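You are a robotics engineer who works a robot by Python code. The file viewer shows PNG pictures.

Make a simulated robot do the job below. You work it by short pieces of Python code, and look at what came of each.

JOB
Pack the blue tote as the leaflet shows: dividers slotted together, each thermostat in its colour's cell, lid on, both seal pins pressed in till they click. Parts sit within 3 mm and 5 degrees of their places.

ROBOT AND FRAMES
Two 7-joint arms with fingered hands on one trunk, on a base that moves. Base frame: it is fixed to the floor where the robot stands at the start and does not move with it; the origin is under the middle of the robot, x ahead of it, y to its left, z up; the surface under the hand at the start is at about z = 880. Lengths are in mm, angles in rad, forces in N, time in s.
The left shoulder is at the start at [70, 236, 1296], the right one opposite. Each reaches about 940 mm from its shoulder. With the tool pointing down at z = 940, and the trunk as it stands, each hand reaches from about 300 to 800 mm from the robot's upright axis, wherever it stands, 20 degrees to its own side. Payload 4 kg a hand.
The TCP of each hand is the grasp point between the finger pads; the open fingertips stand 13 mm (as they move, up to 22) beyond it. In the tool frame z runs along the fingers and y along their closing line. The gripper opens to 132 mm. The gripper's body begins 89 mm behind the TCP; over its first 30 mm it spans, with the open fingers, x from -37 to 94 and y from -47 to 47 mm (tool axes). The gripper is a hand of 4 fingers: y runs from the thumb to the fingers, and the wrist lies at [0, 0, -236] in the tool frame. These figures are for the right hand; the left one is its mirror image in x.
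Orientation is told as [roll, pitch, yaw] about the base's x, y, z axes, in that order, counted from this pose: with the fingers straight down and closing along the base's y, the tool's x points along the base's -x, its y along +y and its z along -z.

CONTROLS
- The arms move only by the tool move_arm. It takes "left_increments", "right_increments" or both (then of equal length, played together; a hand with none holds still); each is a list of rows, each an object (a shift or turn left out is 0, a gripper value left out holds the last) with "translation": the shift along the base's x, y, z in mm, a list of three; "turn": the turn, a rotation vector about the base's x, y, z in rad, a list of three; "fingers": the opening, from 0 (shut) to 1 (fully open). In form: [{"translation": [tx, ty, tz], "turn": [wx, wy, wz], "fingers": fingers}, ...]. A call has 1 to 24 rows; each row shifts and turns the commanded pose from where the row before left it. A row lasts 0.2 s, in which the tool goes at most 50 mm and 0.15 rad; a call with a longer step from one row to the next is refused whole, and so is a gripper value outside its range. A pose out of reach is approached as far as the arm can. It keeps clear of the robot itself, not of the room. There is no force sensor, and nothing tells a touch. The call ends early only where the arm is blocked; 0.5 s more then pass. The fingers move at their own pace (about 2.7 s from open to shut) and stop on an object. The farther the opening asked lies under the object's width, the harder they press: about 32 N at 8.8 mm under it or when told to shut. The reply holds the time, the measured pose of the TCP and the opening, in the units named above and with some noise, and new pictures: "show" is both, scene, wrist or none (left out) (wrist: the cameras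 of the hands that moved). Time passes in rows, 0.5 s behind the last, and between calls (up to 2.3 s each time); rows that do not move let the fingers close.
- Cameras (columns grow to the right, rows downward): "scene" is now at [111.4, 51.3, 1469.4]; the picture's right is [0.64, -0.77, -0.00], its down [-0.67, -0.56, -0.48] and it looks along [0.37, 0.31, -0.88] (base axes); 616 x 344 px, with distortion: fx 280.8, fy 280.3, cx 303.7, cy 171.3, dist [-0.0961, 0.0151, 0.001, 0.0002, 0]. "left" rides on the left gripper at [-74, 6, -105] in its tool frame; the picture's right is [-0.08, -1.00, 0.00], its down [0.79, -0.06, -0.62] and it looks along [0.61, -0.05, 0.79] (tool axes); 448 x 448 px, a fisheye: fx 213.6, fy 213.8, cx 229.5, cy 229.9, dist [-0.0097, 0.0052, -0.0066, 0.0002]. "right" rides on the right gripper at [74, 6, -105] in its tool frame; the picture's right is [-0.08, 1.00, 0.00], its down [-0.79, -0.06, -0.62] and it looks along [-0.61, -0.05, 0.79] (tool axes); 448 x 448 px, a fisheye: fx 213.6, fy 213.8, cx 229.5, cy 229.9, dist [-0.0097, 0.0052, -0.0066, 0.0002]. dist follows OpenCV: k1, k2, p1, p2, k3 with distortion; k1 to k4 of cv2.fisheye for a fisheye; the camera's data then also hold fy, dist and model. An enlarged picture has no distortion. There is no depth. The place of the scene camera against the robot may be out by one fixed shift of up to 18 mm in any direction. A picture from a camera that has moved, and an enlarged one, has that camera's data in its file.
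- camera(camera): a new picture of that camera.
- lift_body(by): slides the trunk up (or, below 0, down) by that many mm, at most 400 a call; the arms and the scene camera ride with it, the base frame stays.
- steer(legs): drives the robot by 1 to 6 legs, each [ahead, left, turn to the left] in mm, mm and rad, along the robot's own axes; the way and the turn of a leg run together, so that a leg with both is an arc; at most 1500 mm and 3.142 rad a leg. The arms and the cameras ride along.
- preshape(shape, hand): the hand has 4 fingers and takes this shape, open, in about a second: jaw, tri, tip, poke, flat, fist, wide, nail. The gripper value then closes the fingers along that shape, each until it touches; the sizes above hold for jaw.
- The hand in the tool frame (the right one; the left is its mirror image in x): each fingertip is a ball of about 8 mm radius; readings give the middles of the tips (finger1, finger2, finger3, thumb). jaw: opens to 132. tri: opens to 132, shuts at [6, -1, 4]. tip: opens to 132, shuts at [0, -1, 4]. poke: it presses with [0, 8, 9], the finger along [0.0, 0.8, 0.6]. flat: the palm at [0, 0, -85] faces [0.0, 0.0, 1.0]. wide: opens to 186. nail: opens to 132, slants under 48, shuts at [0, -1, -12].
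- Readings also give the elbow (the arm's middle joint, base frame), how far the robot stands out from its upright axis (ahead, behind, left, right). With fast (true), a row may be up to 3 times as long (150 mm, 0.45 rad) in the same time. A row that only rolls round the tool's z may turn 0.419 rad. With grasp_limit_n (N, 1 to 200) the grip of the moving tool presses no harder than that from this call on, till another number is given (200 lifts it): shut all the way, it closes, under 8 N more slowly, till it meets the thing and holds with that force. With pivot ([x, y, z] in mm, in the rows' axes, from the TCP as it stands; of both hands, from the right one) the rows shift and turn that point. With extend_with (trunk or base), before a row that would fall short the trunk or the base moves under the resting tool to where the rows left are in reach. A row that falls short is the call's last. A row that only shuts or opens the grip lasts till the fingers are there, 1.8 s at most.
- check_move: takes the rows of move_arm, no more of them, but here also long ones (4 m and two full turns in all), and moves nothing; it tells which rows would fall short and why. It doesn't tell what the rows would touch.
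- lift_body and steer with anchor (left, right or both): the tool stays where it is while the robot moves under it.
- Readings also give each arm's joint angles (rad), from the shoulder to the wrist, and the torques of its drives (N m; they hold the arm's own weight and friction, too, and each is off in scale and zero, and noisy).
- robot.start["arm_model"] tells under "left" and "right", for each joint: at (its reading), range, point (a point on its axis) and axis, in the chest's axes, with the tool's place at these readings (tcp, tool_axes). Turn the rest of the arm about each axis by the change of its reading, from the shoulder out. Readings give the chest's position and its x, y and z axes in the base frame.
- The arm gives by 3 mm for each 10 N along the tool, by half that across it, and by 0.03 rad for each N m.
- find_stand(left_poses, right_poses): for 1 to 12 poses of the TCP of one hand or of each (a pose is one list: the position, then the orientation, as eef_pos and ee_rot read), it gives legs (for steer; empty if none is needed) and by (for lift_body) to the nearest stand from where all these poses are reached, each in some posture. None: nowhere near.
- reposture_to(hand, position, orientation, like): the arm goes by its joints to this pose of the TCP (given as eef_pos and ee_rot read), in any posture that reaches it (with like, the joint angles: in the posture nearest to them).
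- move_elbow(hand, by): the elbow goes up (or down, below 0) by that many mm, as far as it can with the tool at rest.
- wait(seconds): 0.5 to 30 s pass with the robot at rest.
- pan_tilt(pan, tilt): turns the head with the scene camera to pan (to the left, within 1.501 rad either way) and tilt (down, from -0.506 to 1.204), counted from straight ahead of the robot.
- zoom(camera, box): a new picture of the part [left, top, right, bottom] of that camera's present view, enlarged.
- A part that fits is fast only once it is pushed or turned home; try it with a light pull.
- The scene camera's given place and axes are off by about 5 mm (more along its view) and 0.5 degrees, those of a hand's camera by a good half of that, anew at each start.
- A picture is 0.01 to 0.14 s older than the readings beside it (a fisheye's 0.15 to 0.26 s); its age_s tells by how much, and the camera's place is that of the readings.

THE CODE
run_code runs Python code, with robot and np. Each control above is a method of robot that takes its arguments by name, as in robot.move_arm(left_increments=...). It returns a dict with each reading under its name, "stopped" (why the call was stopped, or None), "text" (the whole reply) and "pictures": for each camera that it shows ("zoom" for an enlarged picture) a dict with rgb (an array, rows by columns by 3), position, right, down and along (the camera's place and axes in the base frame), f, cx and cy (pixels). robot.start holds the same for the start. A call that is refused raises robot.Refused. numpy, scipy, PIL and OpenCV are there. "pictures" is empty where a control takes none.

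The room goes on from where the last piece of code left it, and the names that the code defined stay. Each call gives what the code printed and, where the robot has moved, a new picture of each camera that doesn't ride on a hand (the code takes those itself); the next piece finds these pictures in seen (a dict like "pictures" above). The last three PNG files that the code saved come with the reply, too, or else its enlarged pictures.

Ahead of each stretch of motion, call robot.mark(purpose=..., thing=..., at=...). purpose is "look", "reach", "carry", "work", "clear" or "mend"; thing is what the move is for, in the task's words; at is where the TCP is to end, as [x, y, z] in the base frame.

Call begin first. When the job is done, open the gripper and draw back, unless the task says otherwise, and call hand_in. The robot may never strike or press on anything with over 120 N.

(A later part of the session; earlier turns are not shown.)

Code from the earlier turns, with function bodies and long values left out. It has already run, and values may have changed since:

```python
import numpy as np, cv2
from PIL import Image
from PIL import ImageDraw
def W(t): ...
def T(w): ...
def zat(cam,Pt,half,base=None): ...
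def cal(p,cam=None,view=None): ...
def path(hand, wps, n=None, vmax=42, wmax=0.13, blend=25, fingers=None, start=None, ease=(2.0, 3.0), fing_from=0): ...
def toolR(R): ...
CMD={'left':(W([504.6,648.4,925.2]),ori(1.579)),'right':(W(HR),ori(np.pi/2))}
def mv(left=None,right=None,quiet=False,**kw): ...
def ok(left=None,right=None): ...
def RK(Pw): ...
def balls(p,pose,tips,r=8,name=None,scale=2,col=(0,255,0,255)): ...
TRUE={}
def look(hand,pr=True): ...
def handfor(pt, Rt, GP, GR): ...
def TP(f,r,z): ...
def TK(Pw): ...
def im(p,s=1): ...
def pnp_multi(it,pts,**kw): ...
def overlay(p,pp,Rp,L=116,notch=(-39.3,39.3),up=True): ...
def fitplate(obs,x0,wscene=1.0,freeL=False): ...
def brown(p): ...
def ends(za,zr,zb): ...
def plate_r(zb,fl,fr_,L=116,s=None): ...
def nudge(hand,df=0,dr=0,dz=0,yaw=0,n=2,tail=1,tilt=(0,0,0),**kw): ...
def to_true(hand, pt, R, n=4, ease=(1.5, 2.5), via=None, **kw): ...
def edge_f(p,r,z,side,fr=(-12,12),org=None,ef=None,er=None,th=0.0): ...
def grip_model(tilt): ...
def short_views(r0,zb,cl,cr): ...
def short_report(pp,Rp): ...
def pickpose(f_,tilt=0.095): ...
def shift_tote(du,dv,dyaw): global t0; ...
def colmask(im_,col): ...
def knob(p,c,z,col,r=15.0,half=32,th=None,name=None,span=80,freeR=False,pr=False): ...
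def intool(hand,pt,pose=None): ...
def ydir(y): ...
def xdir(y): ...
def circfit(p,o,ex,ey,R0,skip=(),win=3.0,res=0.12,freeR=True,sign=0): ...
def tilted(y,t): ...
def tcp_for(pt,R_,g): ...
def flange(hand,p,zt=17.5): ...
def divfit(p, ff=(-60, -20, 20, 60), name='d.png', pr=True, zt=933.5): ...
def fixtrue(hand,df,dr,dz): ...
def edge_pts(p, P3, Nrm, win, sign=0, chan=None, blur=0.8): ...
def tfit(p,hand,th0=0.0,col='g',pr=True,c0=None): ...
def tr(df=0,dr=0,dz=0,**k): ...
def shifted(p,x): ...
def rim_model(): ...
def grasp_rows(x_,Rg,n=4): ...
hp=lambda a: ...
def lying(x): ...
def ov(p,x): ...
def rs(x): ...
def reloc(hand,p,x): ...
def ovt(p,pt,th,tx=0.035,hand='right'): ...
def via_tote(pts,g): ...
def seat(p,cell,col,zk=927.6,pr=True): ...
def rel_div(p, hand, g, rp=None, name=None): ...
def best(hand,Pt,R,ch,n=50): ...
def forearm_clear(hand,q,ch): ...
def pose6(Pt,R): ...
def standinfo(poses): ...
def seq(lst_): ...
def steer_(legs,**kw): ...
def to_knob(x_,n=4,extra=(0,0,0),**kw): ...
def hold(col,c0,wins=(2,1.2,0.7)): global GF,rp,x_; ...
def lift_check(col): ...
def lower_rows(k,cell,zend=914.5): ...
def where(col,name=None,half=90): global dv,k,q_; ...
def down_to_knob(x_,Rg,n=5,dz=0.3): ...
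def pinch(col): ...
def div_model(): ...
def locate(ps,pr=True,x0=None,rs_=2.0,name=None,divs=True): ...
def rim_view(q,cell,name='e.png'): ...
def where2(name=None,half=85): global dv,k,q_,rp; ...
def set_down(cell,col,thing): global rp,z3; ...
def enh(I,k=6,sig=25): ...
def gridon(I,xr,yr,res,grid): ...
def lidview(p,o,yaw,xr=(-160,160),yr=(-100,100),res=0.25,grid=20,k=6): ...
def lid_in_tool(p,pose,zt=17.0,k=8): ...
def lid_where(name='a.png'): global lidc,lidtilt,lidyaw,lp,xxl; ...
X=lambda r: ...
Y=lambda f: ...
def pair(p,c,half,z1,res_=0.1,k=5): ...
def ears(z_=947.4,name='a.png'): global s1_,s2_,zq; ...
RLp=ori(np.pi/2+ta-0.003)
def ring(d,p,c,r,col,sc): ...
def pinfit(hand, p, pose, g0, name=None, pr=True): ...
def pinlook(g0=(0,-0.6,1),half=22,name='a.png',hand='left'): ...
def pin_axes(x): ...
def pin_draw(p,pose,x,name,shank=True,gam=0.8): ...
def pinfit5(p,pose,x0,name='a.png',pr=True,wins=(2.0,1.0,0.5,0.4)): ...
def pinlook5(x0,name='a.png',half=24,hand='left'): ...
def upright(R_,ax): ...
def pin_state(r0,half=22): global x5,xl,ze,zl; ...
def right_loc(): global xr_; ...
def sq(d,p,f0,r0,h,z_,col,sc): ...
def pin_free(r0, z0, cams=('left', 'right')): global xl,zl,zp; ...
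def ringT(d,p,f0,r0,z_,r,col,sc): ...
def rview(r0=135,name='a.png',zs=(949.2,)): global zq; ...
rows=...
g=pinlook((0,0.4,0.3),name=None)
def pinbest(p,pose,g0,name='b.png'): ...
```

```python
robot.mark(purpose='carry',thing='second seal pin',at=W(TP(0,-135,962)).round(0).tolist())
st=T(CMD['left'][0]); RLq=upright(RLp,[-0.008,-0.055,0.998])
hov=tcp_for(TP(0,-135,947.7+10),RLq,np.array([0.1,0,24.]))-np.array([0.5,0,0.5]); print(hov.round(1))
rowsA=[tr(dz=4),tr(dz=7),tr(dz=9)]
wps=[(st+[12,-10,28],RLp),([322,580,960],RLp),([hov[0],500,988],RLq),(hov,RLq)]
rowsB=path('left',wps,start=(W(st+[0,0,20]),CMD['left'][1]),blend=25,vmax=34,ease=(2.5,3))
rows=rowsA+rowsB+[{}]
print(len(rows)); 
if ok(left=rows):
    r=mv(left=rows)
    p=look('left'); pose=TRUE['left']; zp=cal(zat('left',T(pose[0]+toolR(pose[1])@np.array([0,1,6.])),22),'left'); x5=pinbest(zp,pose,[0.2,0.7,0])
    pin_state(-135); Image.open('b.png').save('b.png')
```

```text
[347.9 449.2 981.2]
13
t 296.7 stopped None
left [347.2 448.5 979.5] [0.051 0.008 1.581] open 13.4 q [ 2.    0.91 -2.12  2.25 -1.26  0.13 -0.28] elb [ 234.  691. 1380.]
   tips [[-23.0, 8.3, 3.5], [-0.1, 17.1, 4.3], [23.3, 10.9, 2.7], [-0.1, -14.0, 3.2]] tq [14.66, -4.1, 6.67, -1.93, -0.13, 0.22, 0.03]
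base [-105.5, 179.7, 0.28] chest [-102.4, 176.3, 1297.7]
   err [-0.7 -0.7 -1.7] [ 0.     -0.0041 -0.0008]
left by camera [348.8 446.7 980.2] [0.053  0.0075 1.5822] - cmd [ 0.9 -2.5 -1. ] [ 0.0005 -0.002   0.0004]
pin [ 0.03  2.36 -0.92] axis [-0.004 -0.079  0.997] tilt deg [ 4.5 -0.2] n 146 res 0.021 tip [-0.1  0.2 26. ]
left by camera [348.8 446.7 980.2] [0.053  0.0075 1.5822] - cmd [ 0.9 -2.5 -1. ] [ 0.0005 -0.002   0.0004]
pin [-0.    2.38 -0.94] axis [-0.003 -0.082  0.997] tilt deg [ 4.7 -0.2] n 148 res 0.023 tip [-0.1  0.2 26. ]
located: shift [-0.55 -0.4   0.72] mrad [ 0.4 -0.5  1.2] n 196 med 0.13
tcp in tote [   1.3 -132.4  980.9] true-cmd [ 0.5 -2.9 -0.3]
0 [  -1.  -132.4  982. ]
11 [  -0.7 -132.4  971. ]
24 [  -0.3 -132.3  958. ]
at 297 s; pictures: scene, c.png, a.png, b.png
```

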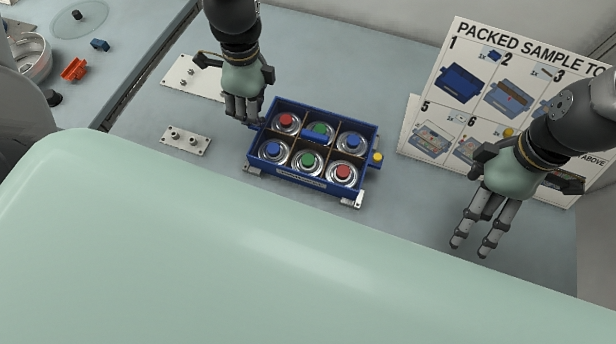

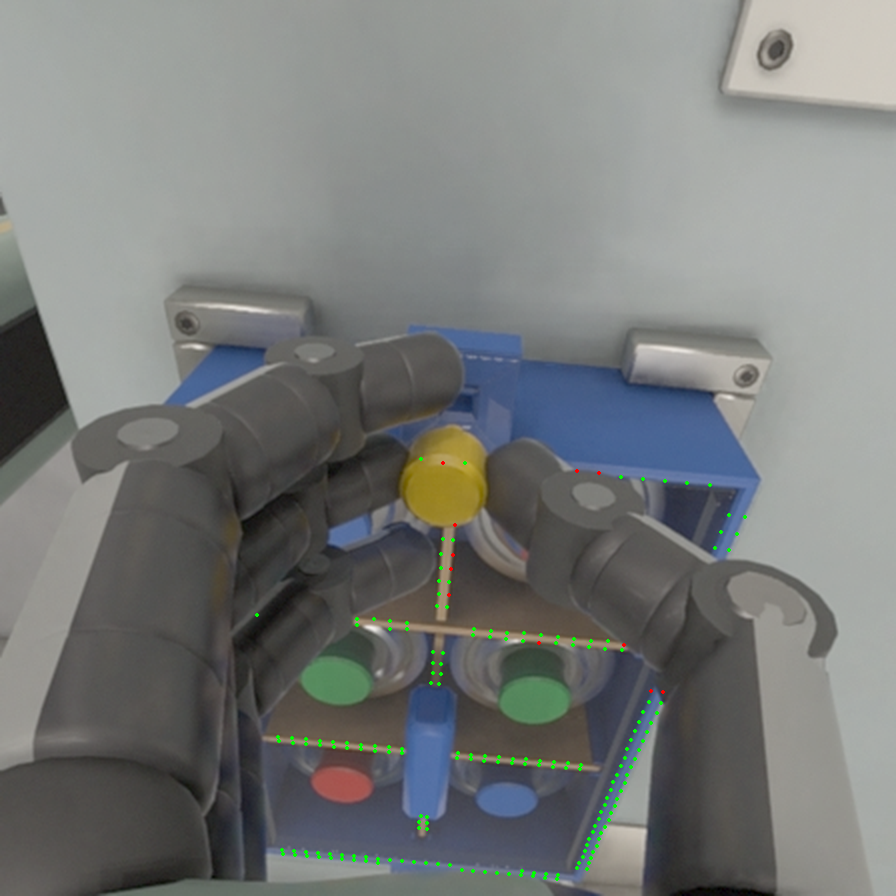

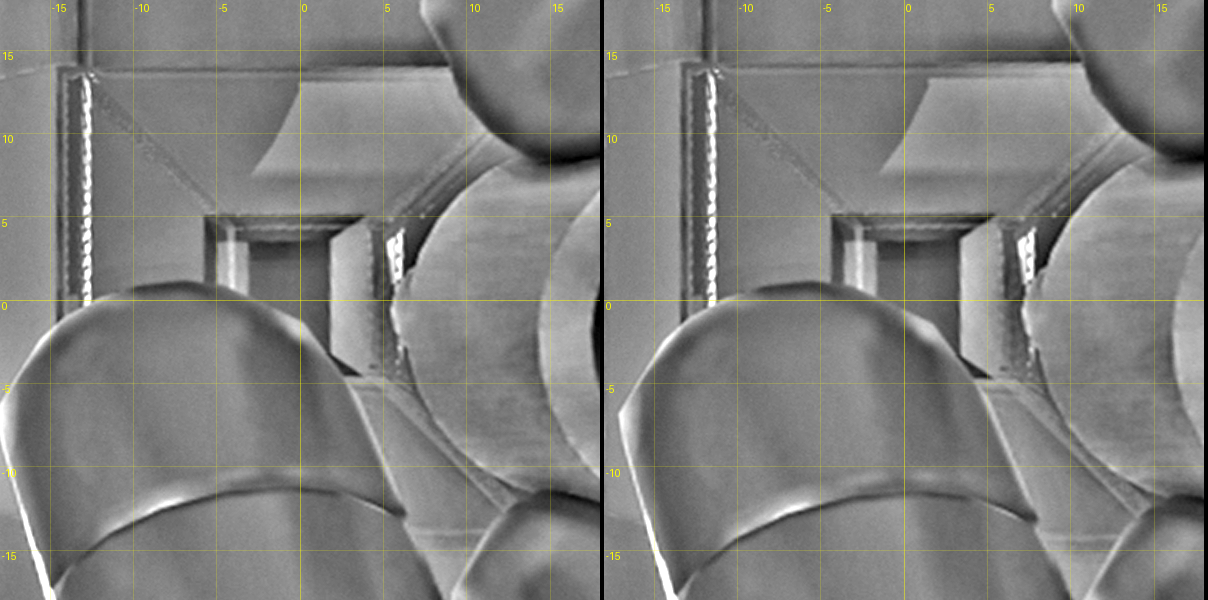

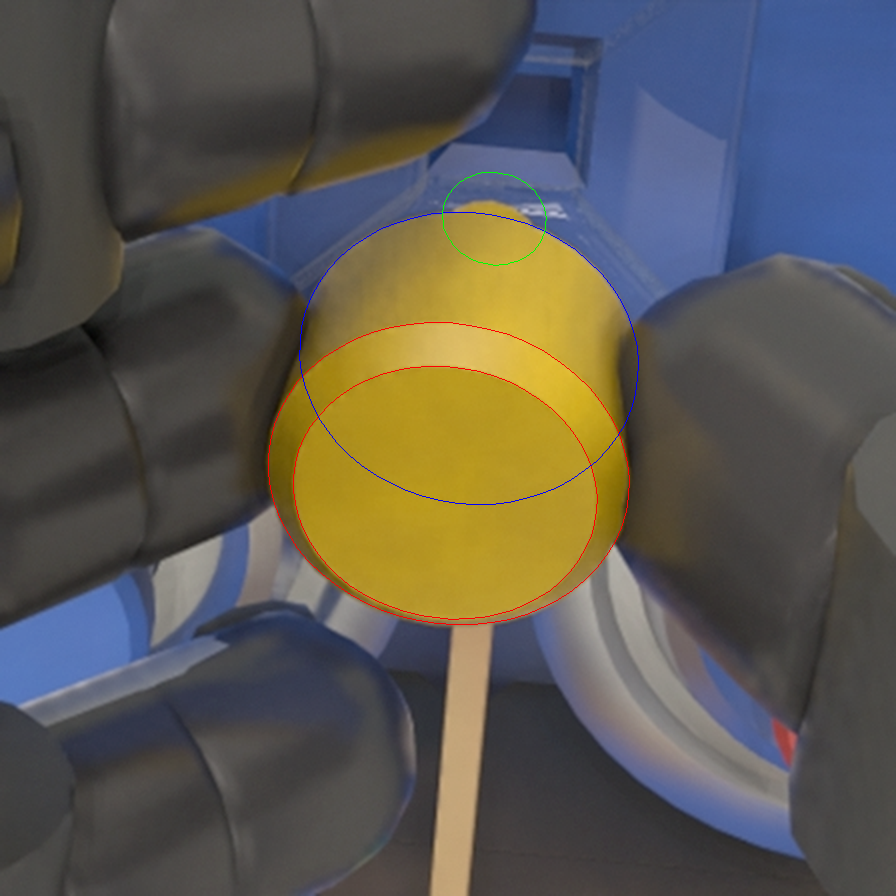

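```python
r=mv(left=[tr(0.3,-2.1,-3),tr(0,0,-3.0),tr(0,0,-1.0),{}])
pin_state(-135); Image.open('b.png').save('b.png')
```

```text
t 297.6 stopped None
left [348.  451.9 972.5] [0.053 0.006 1.584] open 13.4 q [ 1.98  0.92 -2.12  2.24 -1.25  0.11 -0.3 ] elb [ 234.  694. 1374.]
   tips [[-23.0, 8.3, 3.5], [-0.1, 17.1, 4.3], [23.3, 10.9, 2.7], [-0.1, -14.0, 3.2]] tq [14.35, -4.04, 6.75, -1.62, -0.04, 0.23, 0.05]
base [-105.5, 179.7, 0.28] chest [-102.4, 176.3, 1297.7]
   err [-0.1  0.6 -1.7] [ 0.002  -0.002   0.0022]
left by camera [348.6 450.4 973.2] [0.0524 0.0083 1.5836] - cmd [ 0.4 -0.9 -1. ] [-0.0002 -0.0026  0.0018]
pin [ 0.    2.38 -0.93] axis [-0.004 -0.08   0.997] tilt deg [ 4.6 -0.2] n 146 res 0.025 tip [-0.1  0.2 26. ]
located: shift [0.79 0.24 1.5 ] mrad [ 0.9 -0.8  1. ] n 170 med 0.13
tcp in tote [   2.5 -136.8  974.6] true-cmd [ 1.4 -0.6  0.4]
0 [   0.2 -136.8  975.6]
11 [   0.5 -136.7  964.7]
24 [   0.8 -136.7  951.7]
at 298 s; pictures: scene, c.png, a.png, b.png
```

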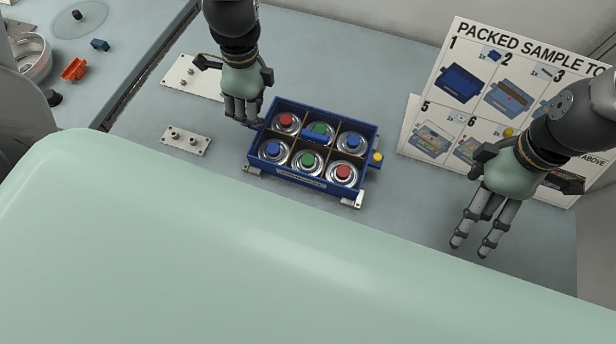

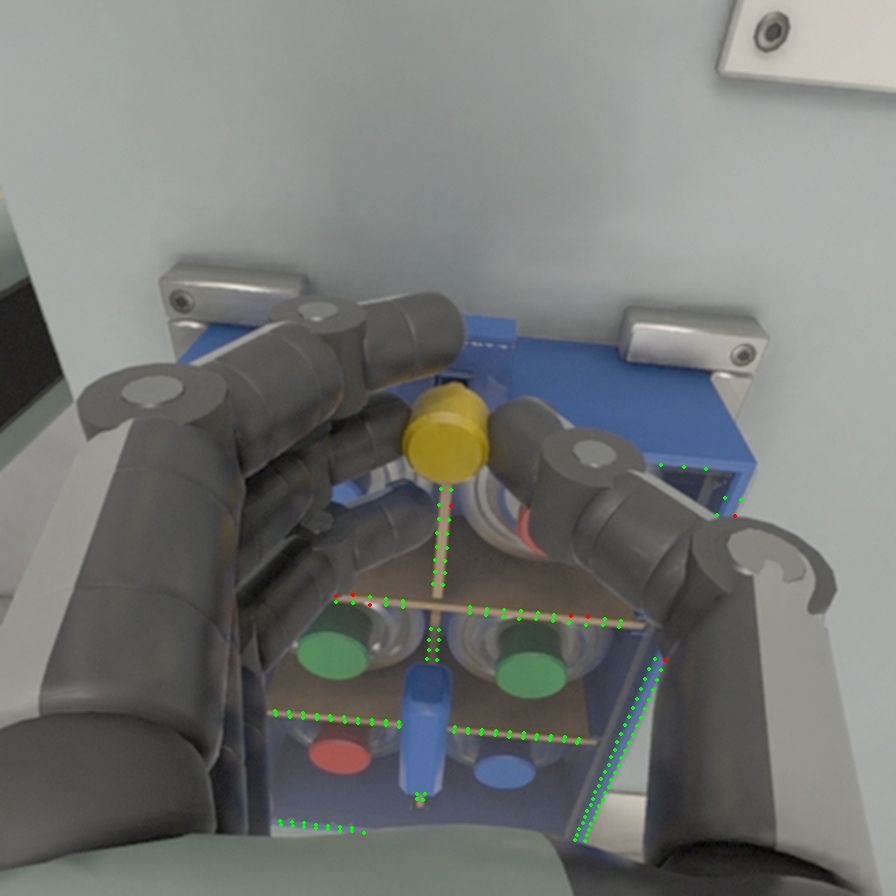

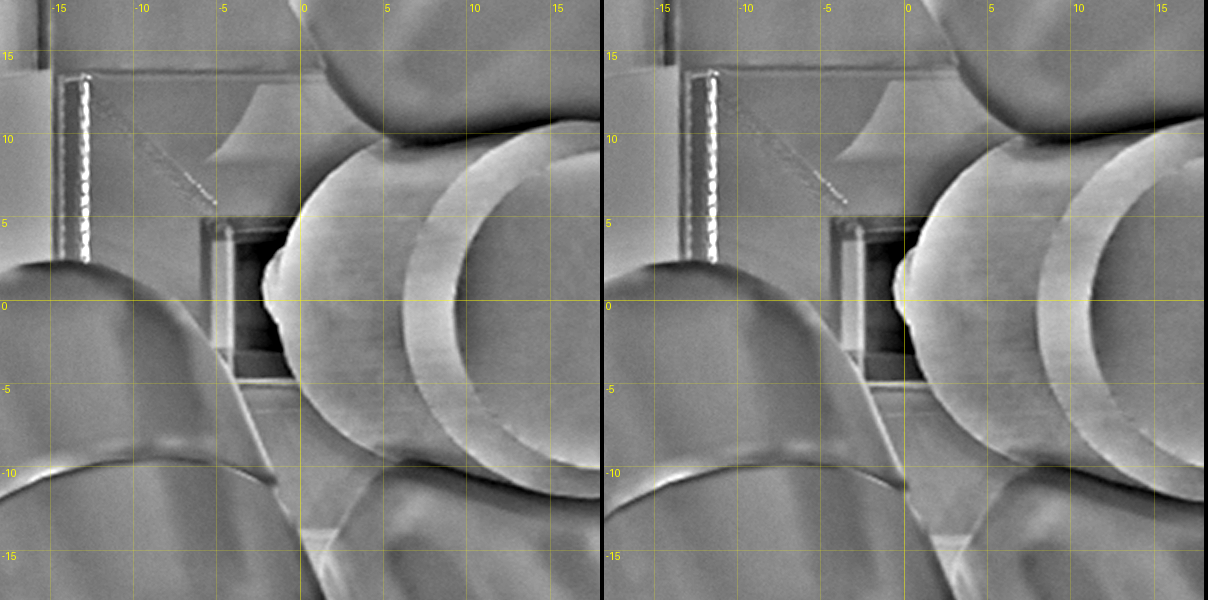

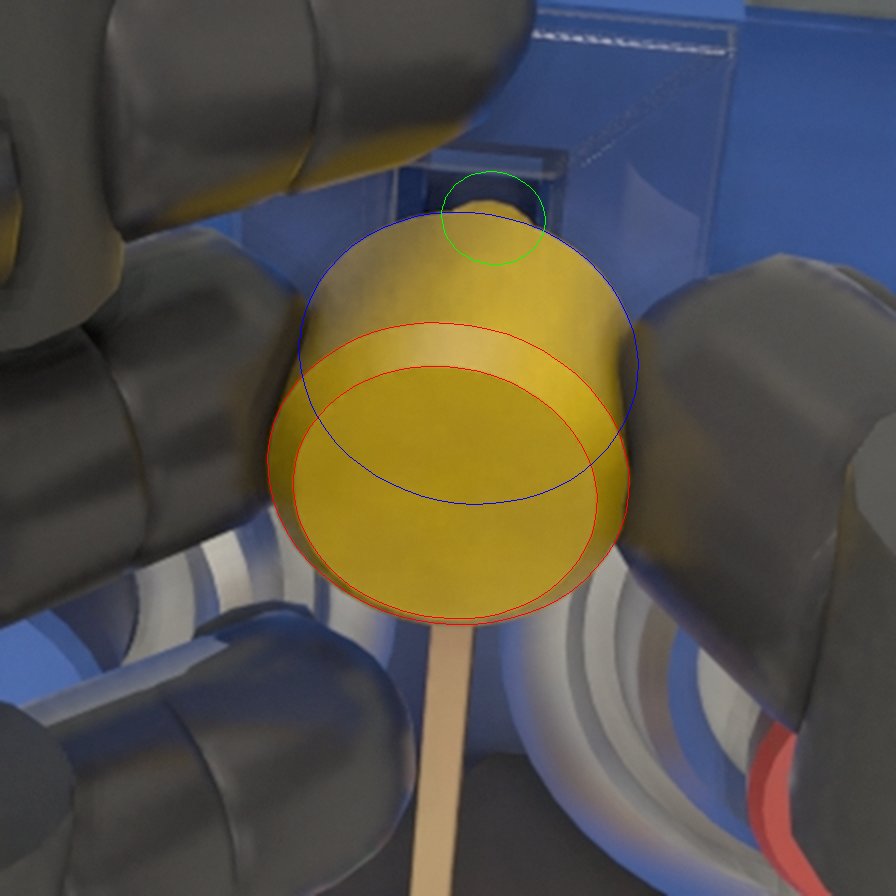

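```python
r=mv(left=[tr(-0.7,1.9,-2.0),{}])
pin_state(-135); Image.open('b.png').save('b.png')
```

```text
t 298.2 stopped None
left [347.8 449.2 971.1] [0.051 0.007 1.584] open 13.4 q [ 1.97  0.91 -2.12  2.24 -1.25  0.1  -0.29] elb [ 239.  692. 1374.]
   tips [[-23.0, 8.3, 3.5], [-0.1, 17.1, 4.3], [23.3, 10.9, 2.7], [-0.1, -14.0, 3.2]] tq [14.91, -4.29, 7.16, -0.98, -0.03, 0.27, 0.05]
base [-105.5, 179.7, 0.28] chest [-102.3, 176.3, 1297.7]
   err [ 0.3 -0.3 -1.1] [ 0.0011 -0.004   0.0022]
left by camera [349.1 450.8 971. ] [0.0507 0.007  1.5829] - cmd [ 1.6  1.3 -1.2] [ 0.0011 -0.0044  0.0011]
pin [-0.02  2.39 -0.97] axis [-0.004 -0.079  0.997] tilt deg [ 4.5 -0.2] n 146 res 0.02 tip [-0.1  0.3 26. ]
located: shift [-0.51 -1.06  1.08] mrad [ 0.7 -0.2  1. ] n 164 med 0.12
tcp in tote [   1.6 -135.8  972. ] true-cmd [ 1.2  0.3 -0.2]
0 [  -0.7 -135.8  973.1]
11 [  -0.4 -135.8  962.1]
24 [  -0.  -135.8  949.1]
at 298 s; pictures: scene, c.png, a.png, b.png
```

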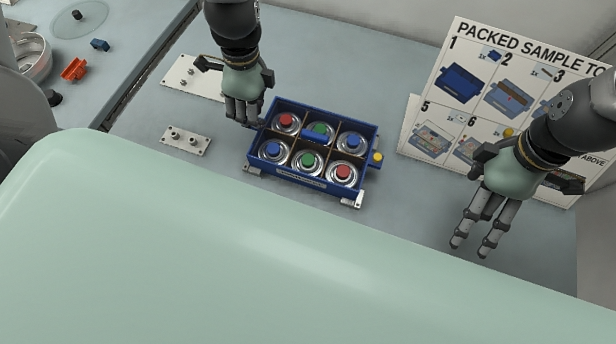

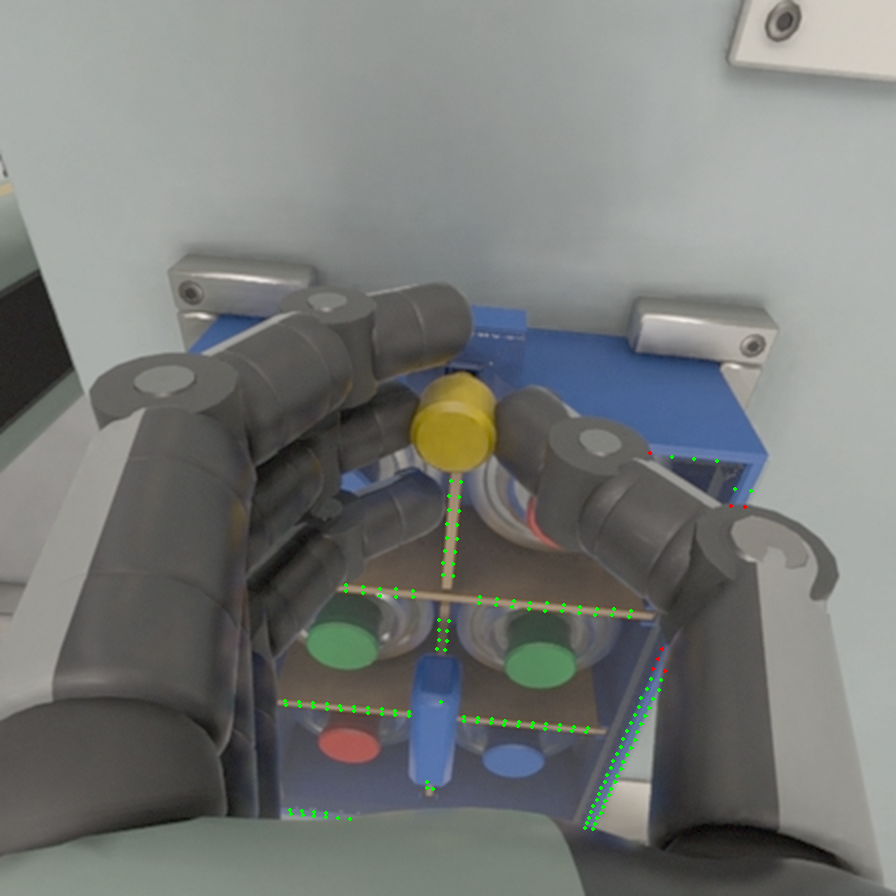

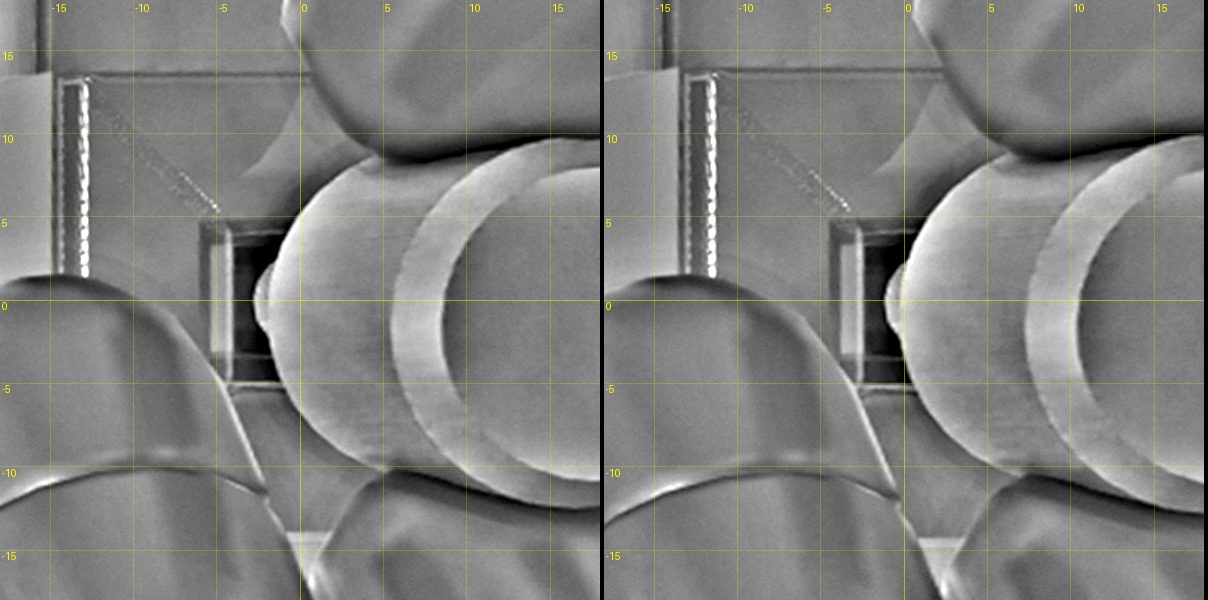

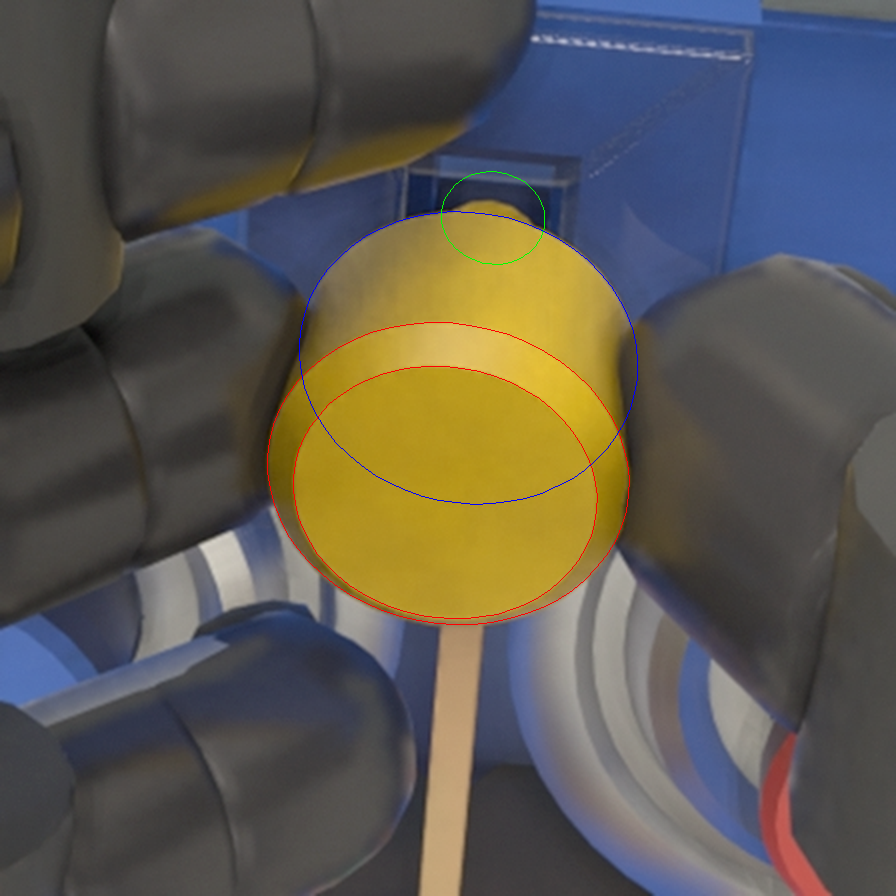

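```python
r=mv(left=[tr(0,1.0,-0.7),tr(0,0,-2.3),tr(0,0,-2.5),tr(0,0,-2.0),{}])
pin_state(-135); Image.open('b.png').save('b.png')
```

```text
t 299.4 stopped None
left [347.3 449.1 965.3] [0.053 0.007 1.582] open 13.1 q [ 1.96  0.9  -2.13  2.23 -1.24  0.09 -0.3 ] elb [ 240.  691. 1373.]
   tips [[-23.0, 8.3, 3.5], [0.0, 16.1, 4.2], [23.3, 10.0, 3.5], [-0.1, -14.0, 3.2]] tq [14.17, -4.15, 6.33, -1.68, 0.19, -0.1, 0.02]
base [-105.5, 179.7, 0.28] chest [-102.8, 176.2, 1297.7]
   err [-0.2  0.7  0.6] [ 0.001  -0.002   0.0002]
left by camera [348.3 448.8 964.8] [0.0507 0.0072 1.583 ] - cmd [0.8 0.3 0.1] [ 0.0008 -0.0043  0.0012]
pin [ 0.2   2.13 -1.47] axis [-0.062 -0.049  0.997] tilt deg [ 2.8 -3.5] n 144 res 0.018 tip [-1.5  0.8 25.5]
located: shift [ 0.71 -0.88  2.12] mrad [ 0.6 -0.7  0.7] n 147 med 0.15
tcp in tote [   2.1 -134.   966.9] true-cmd [ 1.7 -0.5  2.2]
0 [   0.  -133.8  968.4]
11 [   0.  -134.4  957.4]
24 [  -0.  -135.1  944.5]
at 299 s; pictures: scene, c.png, a.png, b.png
```

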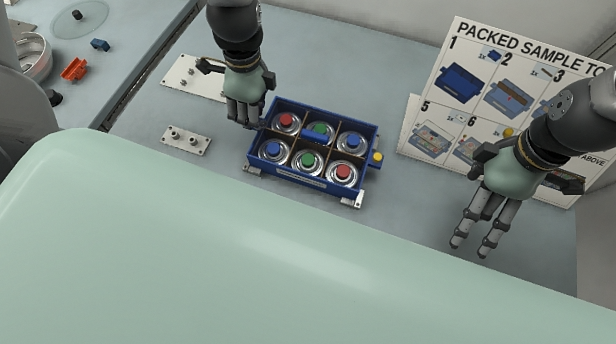

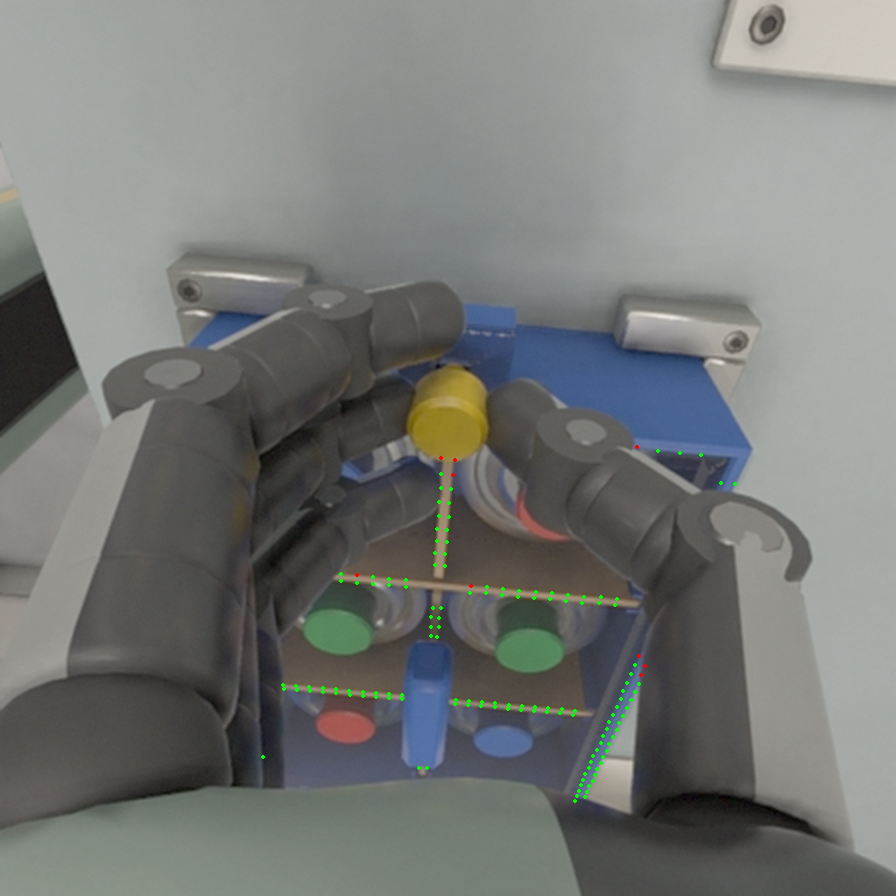

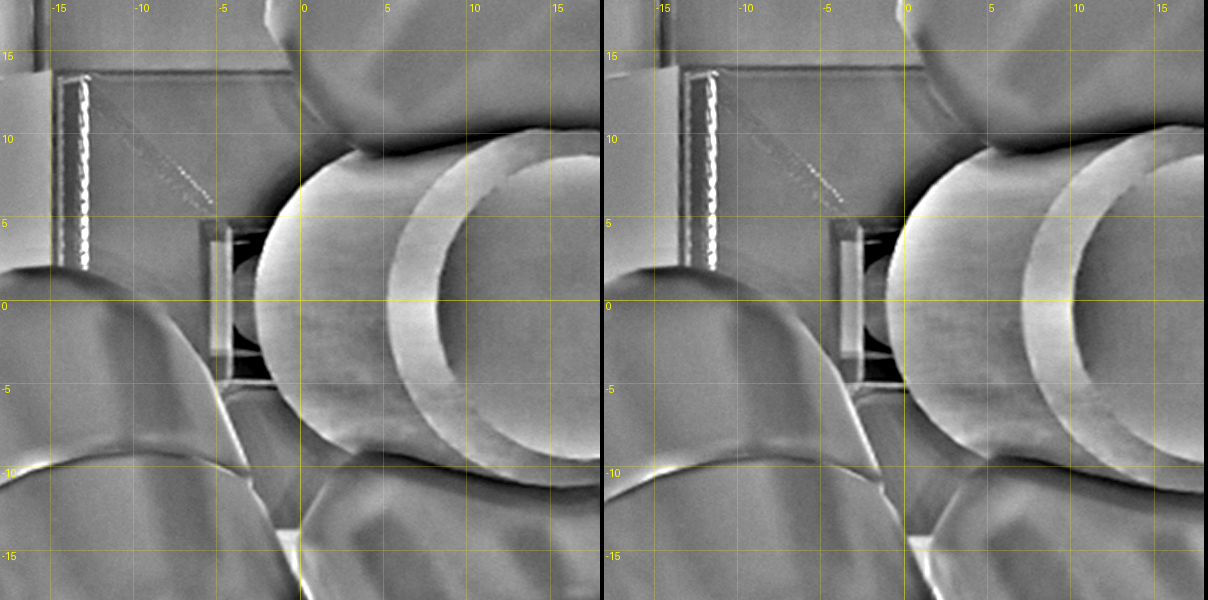

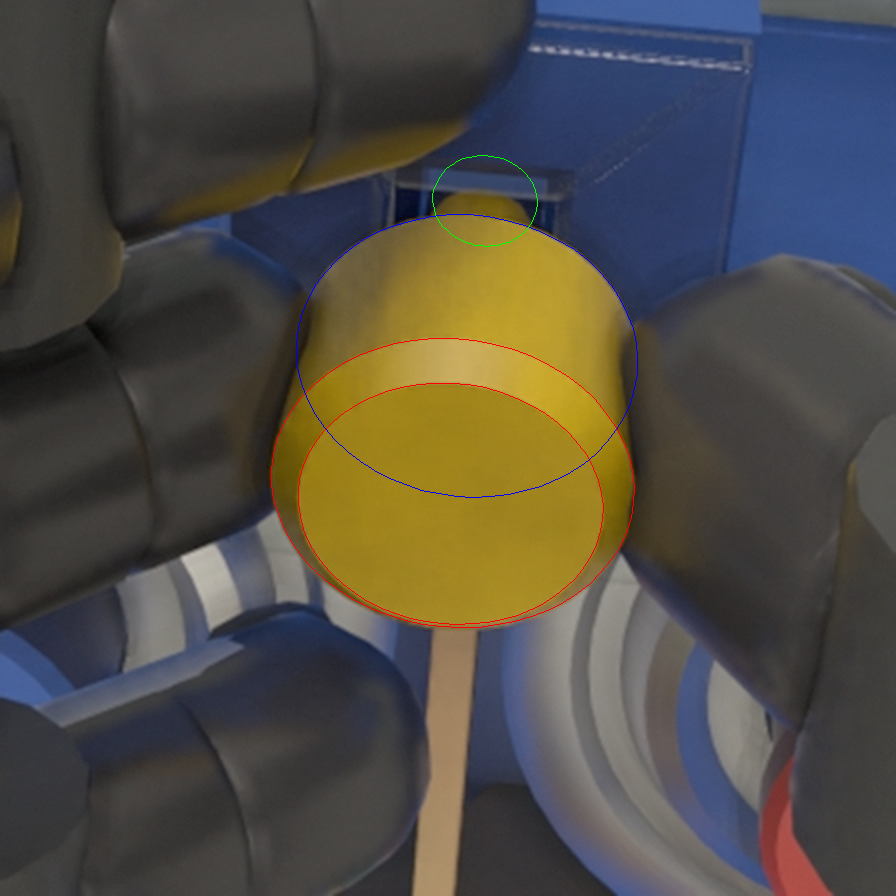

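```python
robot.mark(purpose='work',thing='second seal pin',at=W(TP(2,-135,962)).round(0).tolist())
r=mv(left=[tr(0,-1.0,-0.3),tr(0,0,-1.7),tr(0,0,-2.0),tr(0,0,-1.7),{}])
pin_state(-135); Image.open('b.png').save('b.png')
```

```text
t 300.4 stopped None
left [348.  448.6 961.3] [0.05  0.009 1.583] open 13.2 q [ 1.95  0.91 -2.13  2.23 -1.24  0.08 -0.3 ] elb [ 239.  692. 1369.]
   tips [[-23.0, 8.3, 3.5], [0.0, 16.1, 4.2], [23.3, 10.0, 3.5], [-0.1, -14.0, 3.2]] tq [11.35, -3.83, 5.11, -1.91, 0.04, -0.07, 0.03]
base [-105.5, 179.7, 0.28] chest [-102.9, 176.3, 1298.9]
   err [ 0.5 -0.9  2.3] [-0.0009 -0.0051  0.0012]
left by camera [348.1 450.3 962. ] [0.0514 0.0085 1.5829] - cmd [0.6 0.9 3. ] [-0.0004 -0.0036  0.0011]
pin [-0.12  2.09 -2.14] axis [-0.006 -0.056  0.998] tilt deg [ 3.2 -0.3] n 150 res 0.021 tip [-0.3  0.6 24.8]
located: shift [ 0.64 -1.63  0.9 ] mrad [ 1.  -0.4  1.3] n 137 med 0.13
tcp in tote [   1.8 -134.9  962.8] true-cmd [ 1.4 -0.6  3.8]
0 [  -0.2 -135.   965.1]
11 [  -0.1 -135.   954.1]
24 [  -0.  -134.9  941.1]
at 300 s; pictures: scene, c.png, a.png, b.png
```

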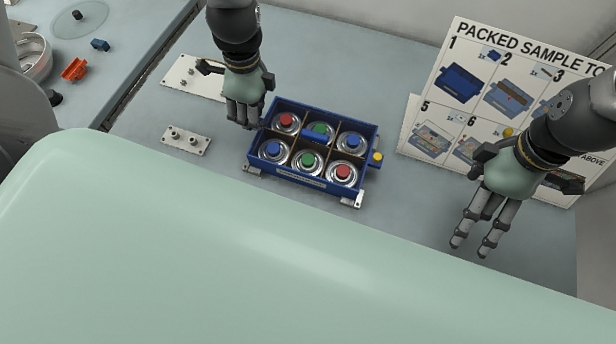

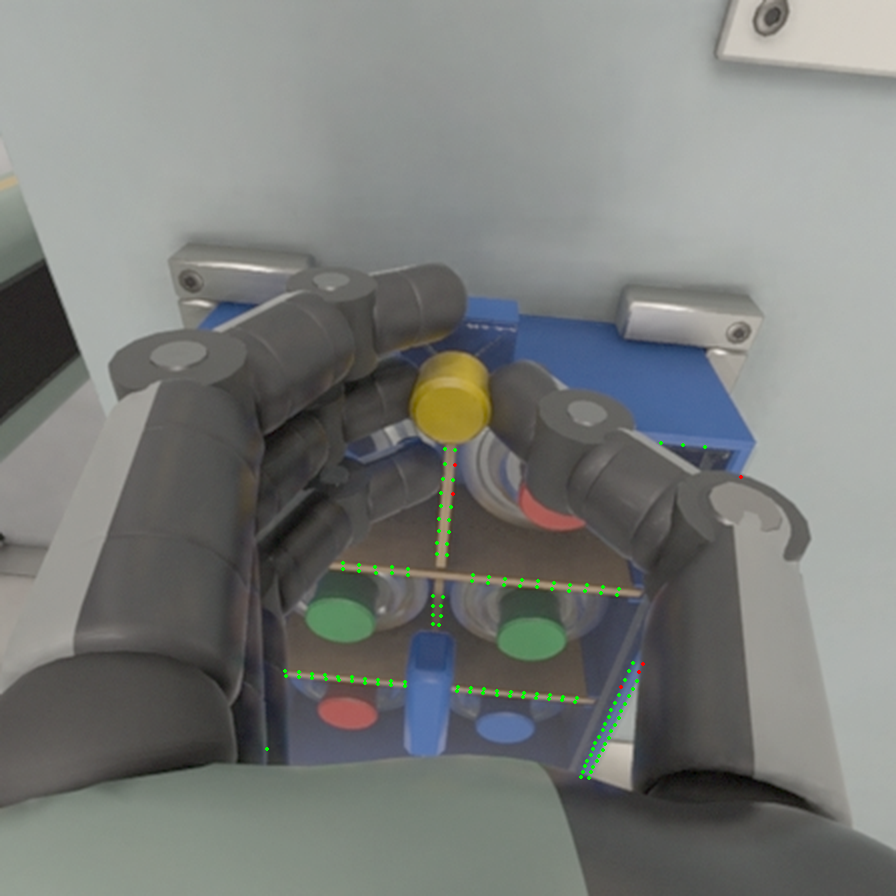

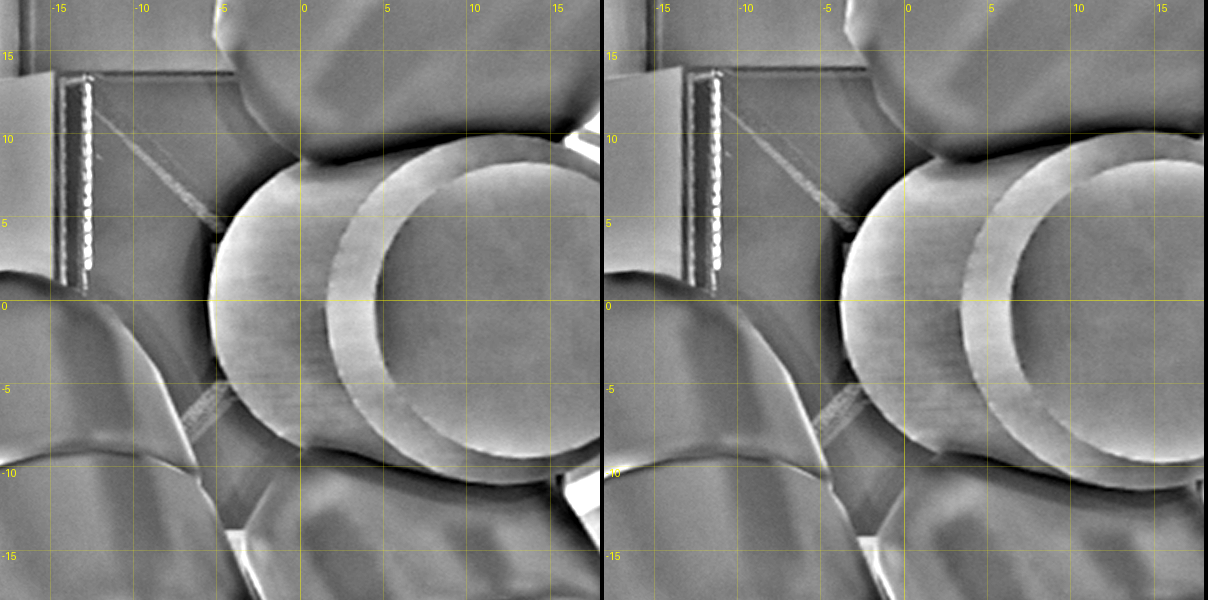

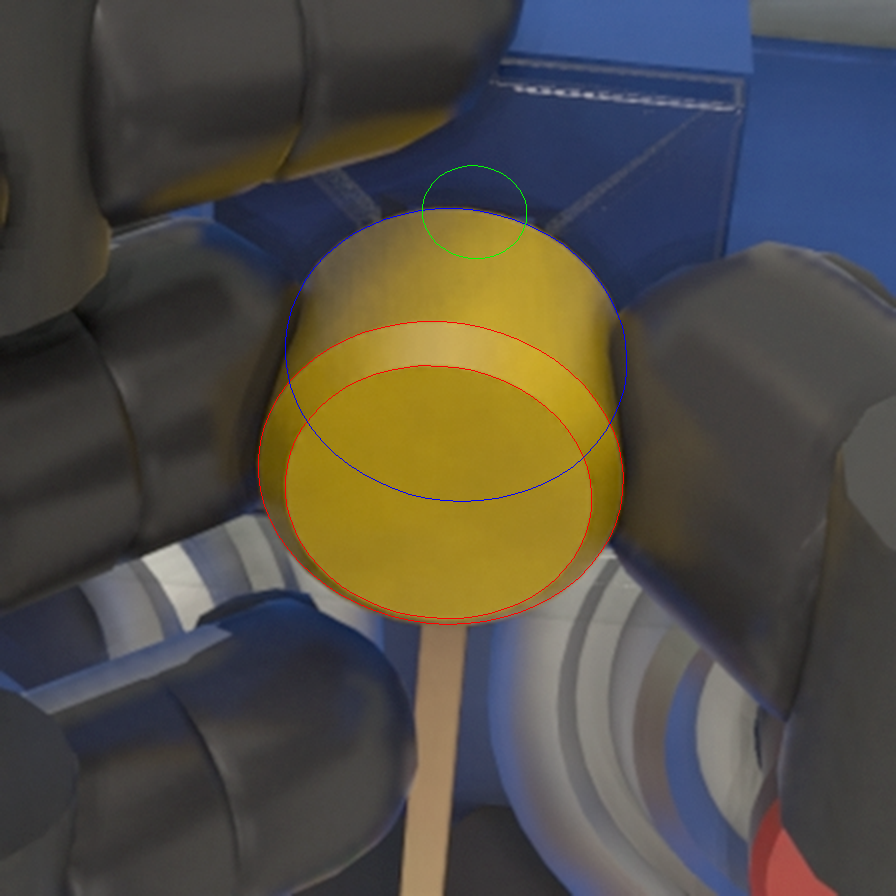

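```python
robot.mark(purpose='work',thing='second seal pin',at=W(TP(10,-135,984)).round(0).tolist())
rv=(RLp*CMD['left'][1].inv()).as_rotvec()
rows=[tr(0,0,3.3),dict(fingers=27/132),tr(0,0,8,turn=(rv*0.4).tolist()),tr(0,0,10,turn=(rv*0.4).tolist()),tr(4.3,0,3.7,turn=(rv*0.2).tolist(),fingers=0.0),tr(4.2,0,0),{},{}]
r=mv(left=rows,grasp_limit_n=200)
look('left'); zl=cal(zat('left',TP(0,-115,946),90),'left'); xl=locate([zl]); reloc('left',zl,xl)
zp=shifted(cal(zat('left',TP(0,-135,964),28),'left'),xl); I=balls(zp,TRUE['left'],[(0,7.5,5)]); d=ImageDraw.Draw(I); sc=I.height/zp['rgb'].shape[0]
ringT(d,zp,0,-135,966.6,7.5,(255,0,0),sc); ringT(d,zp,0,-135,954.1,9,(0,0,255),sc); I.save('a.png')
def sview(name='s.png',zs=(948.5,),r0=-135):
    global zsq
    zs1=cal(zat('scene',TP(0,-115,948),62),'scene',view='nowscene'); zs2=cal(zat('scene',TP(0,115,948),62),'scene',view='nowscene')
    xs_=locate([zs1,zs2]); zsq=shifted(cal(zat('scene',TP(0,r0,955),32),'scene',view='nowscene'),xs_)
    I=Image.fromarray(np.clip(255*(zsq['rgb']/255.)**0.7,0,255).astype(np.uint8)); I=I.resize((I.width*2,I.height*2),Image.LANCZOS); d=ImageDraw.Draw(I)
    for z_ in zs: ringT(d,zsq,0,r0,z_,9,(255,0,0),2)
    sq(d,zsq,0,r0,14,944.7,(0,255,255),2); I.save(name)
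sview(zs=(954.1,))
```

```text
t 303.5 stopped None
left [355.6 450.  982.9] [0.004 0.002 1.582] open 3.1 q [ 1.99  0.92 -2.1   2.26 -1.27  0.08 -0.28] elb [ 234.  694. 1380.]
   tips [[-22.9, 6.1, 5.0], [0.0, 10.2, 5.2], [23.0, 7.7, 6.0], [-0.6, -12.2, 2.5]] tq [14.44, -4.45, 6.65, -1.65, -0.11, 0.25, 0.06]
base [-105.5, 179.7, 0.28] chest [-102.0, 176.7, 1298.2]
   err [-0.4  0.5 -1.1] [-0.002   0.004   0.0004]
left by camera [356.4 450.8 983.9] [ 0.0017 -0.0005  1.5819] - cmd [ 0.4  1.3 -0.1] [0.0004 0.0017 0.0003]
located: shift [ 1.02 -1.71 -0.21] mrad [ 0.6 -0.   1.3] n 181 med 0.1
tcp in tote [  10.5 -135.1  983.6] true-cmd [ 1.6 -0.4 -0.4]
located: shift [ 1.16 -0.33  0.03] mrad [-0.3 -0.   0.7] n 241 med 0.07
at 303 s; pictures: scene, a.png, s.png
```

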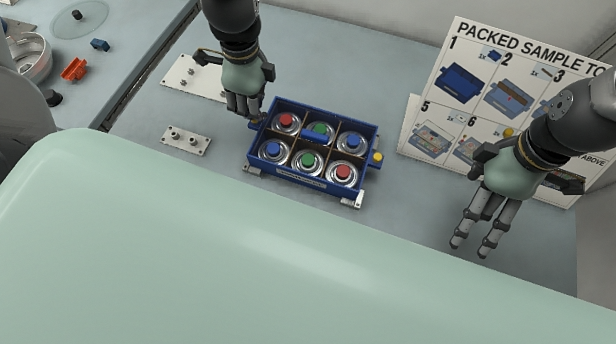

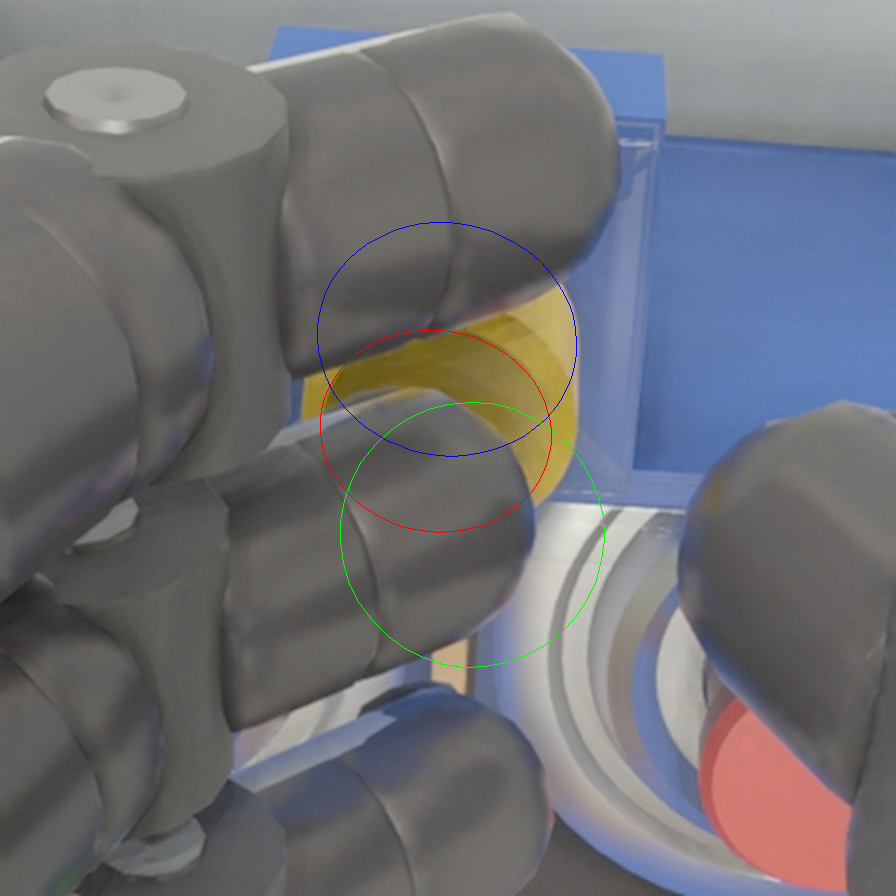

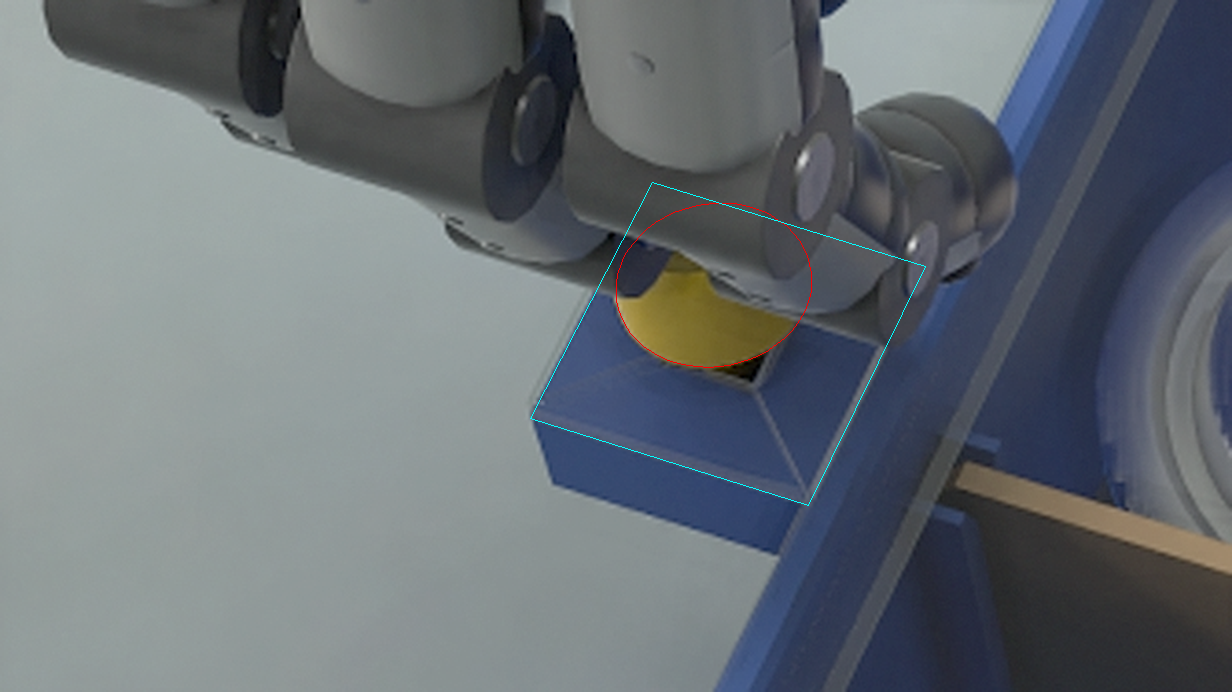

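```python
robot.mark(purpose='work',thing='second seal pin',at=W(TP(10,-135,975)).round(0).tolist())
r=mv(left=[tr(-0.5,0,-2.5),tr(0,0,-4),tr(0,0,-4),tr(0,0,-4),tr(0,0,-3.5),{}])
sview(zs=(948.0,))
look('left'); zl=cal(zat('left',TP(0,-115,946),90),'left'); xl=locate([zl]); reloc('left',zl,xl)
```

```text
t 304.9 stopped None
left [358.2 450.  974.4] [-0.001  0.     1.582] open 0.1 q [ 1.97  0.92 -2.1   2.24 -1.26  0.05 -0.29] elb [ 235.  695. 1371.]
   tips [[-23.1, -11.9, -2.0], [-0.1, 9.1, 3.9], [23.0, -11.7, -1.9], [0.0, -1.9, 0.1]] tq [6.05, -4.21, 0.86, -1.27, 0.04, 0.19, 0.0]
base [-105.5, 179.7, 0.28] chest [-103.4, 175.0, 1298.1]
   err [2.7 0.5 8.4] [ 0.     -0.001   0.0004]
located: shift [ 1.3  -0.24 -0.17] mrad [-0.3 -0.1  0.7] n 235 med 0.07
left by camera [358.4 449.7 974.1] [-0.0019  0.0004  1.5809] - cmd [2.9 0.2 8.2] [-0.0004 -0.0019 -0.0007]
located: shift [ 0.21 -1.08  0.46] mrad [-0.5 -0.1  1. ] n 133 med 0.13
tcp in tote [  11.7 -134.5  974.6] true-cmd [ 3.2 -0.9  8.7]
at 305 s; pictures: scene, s.png
```

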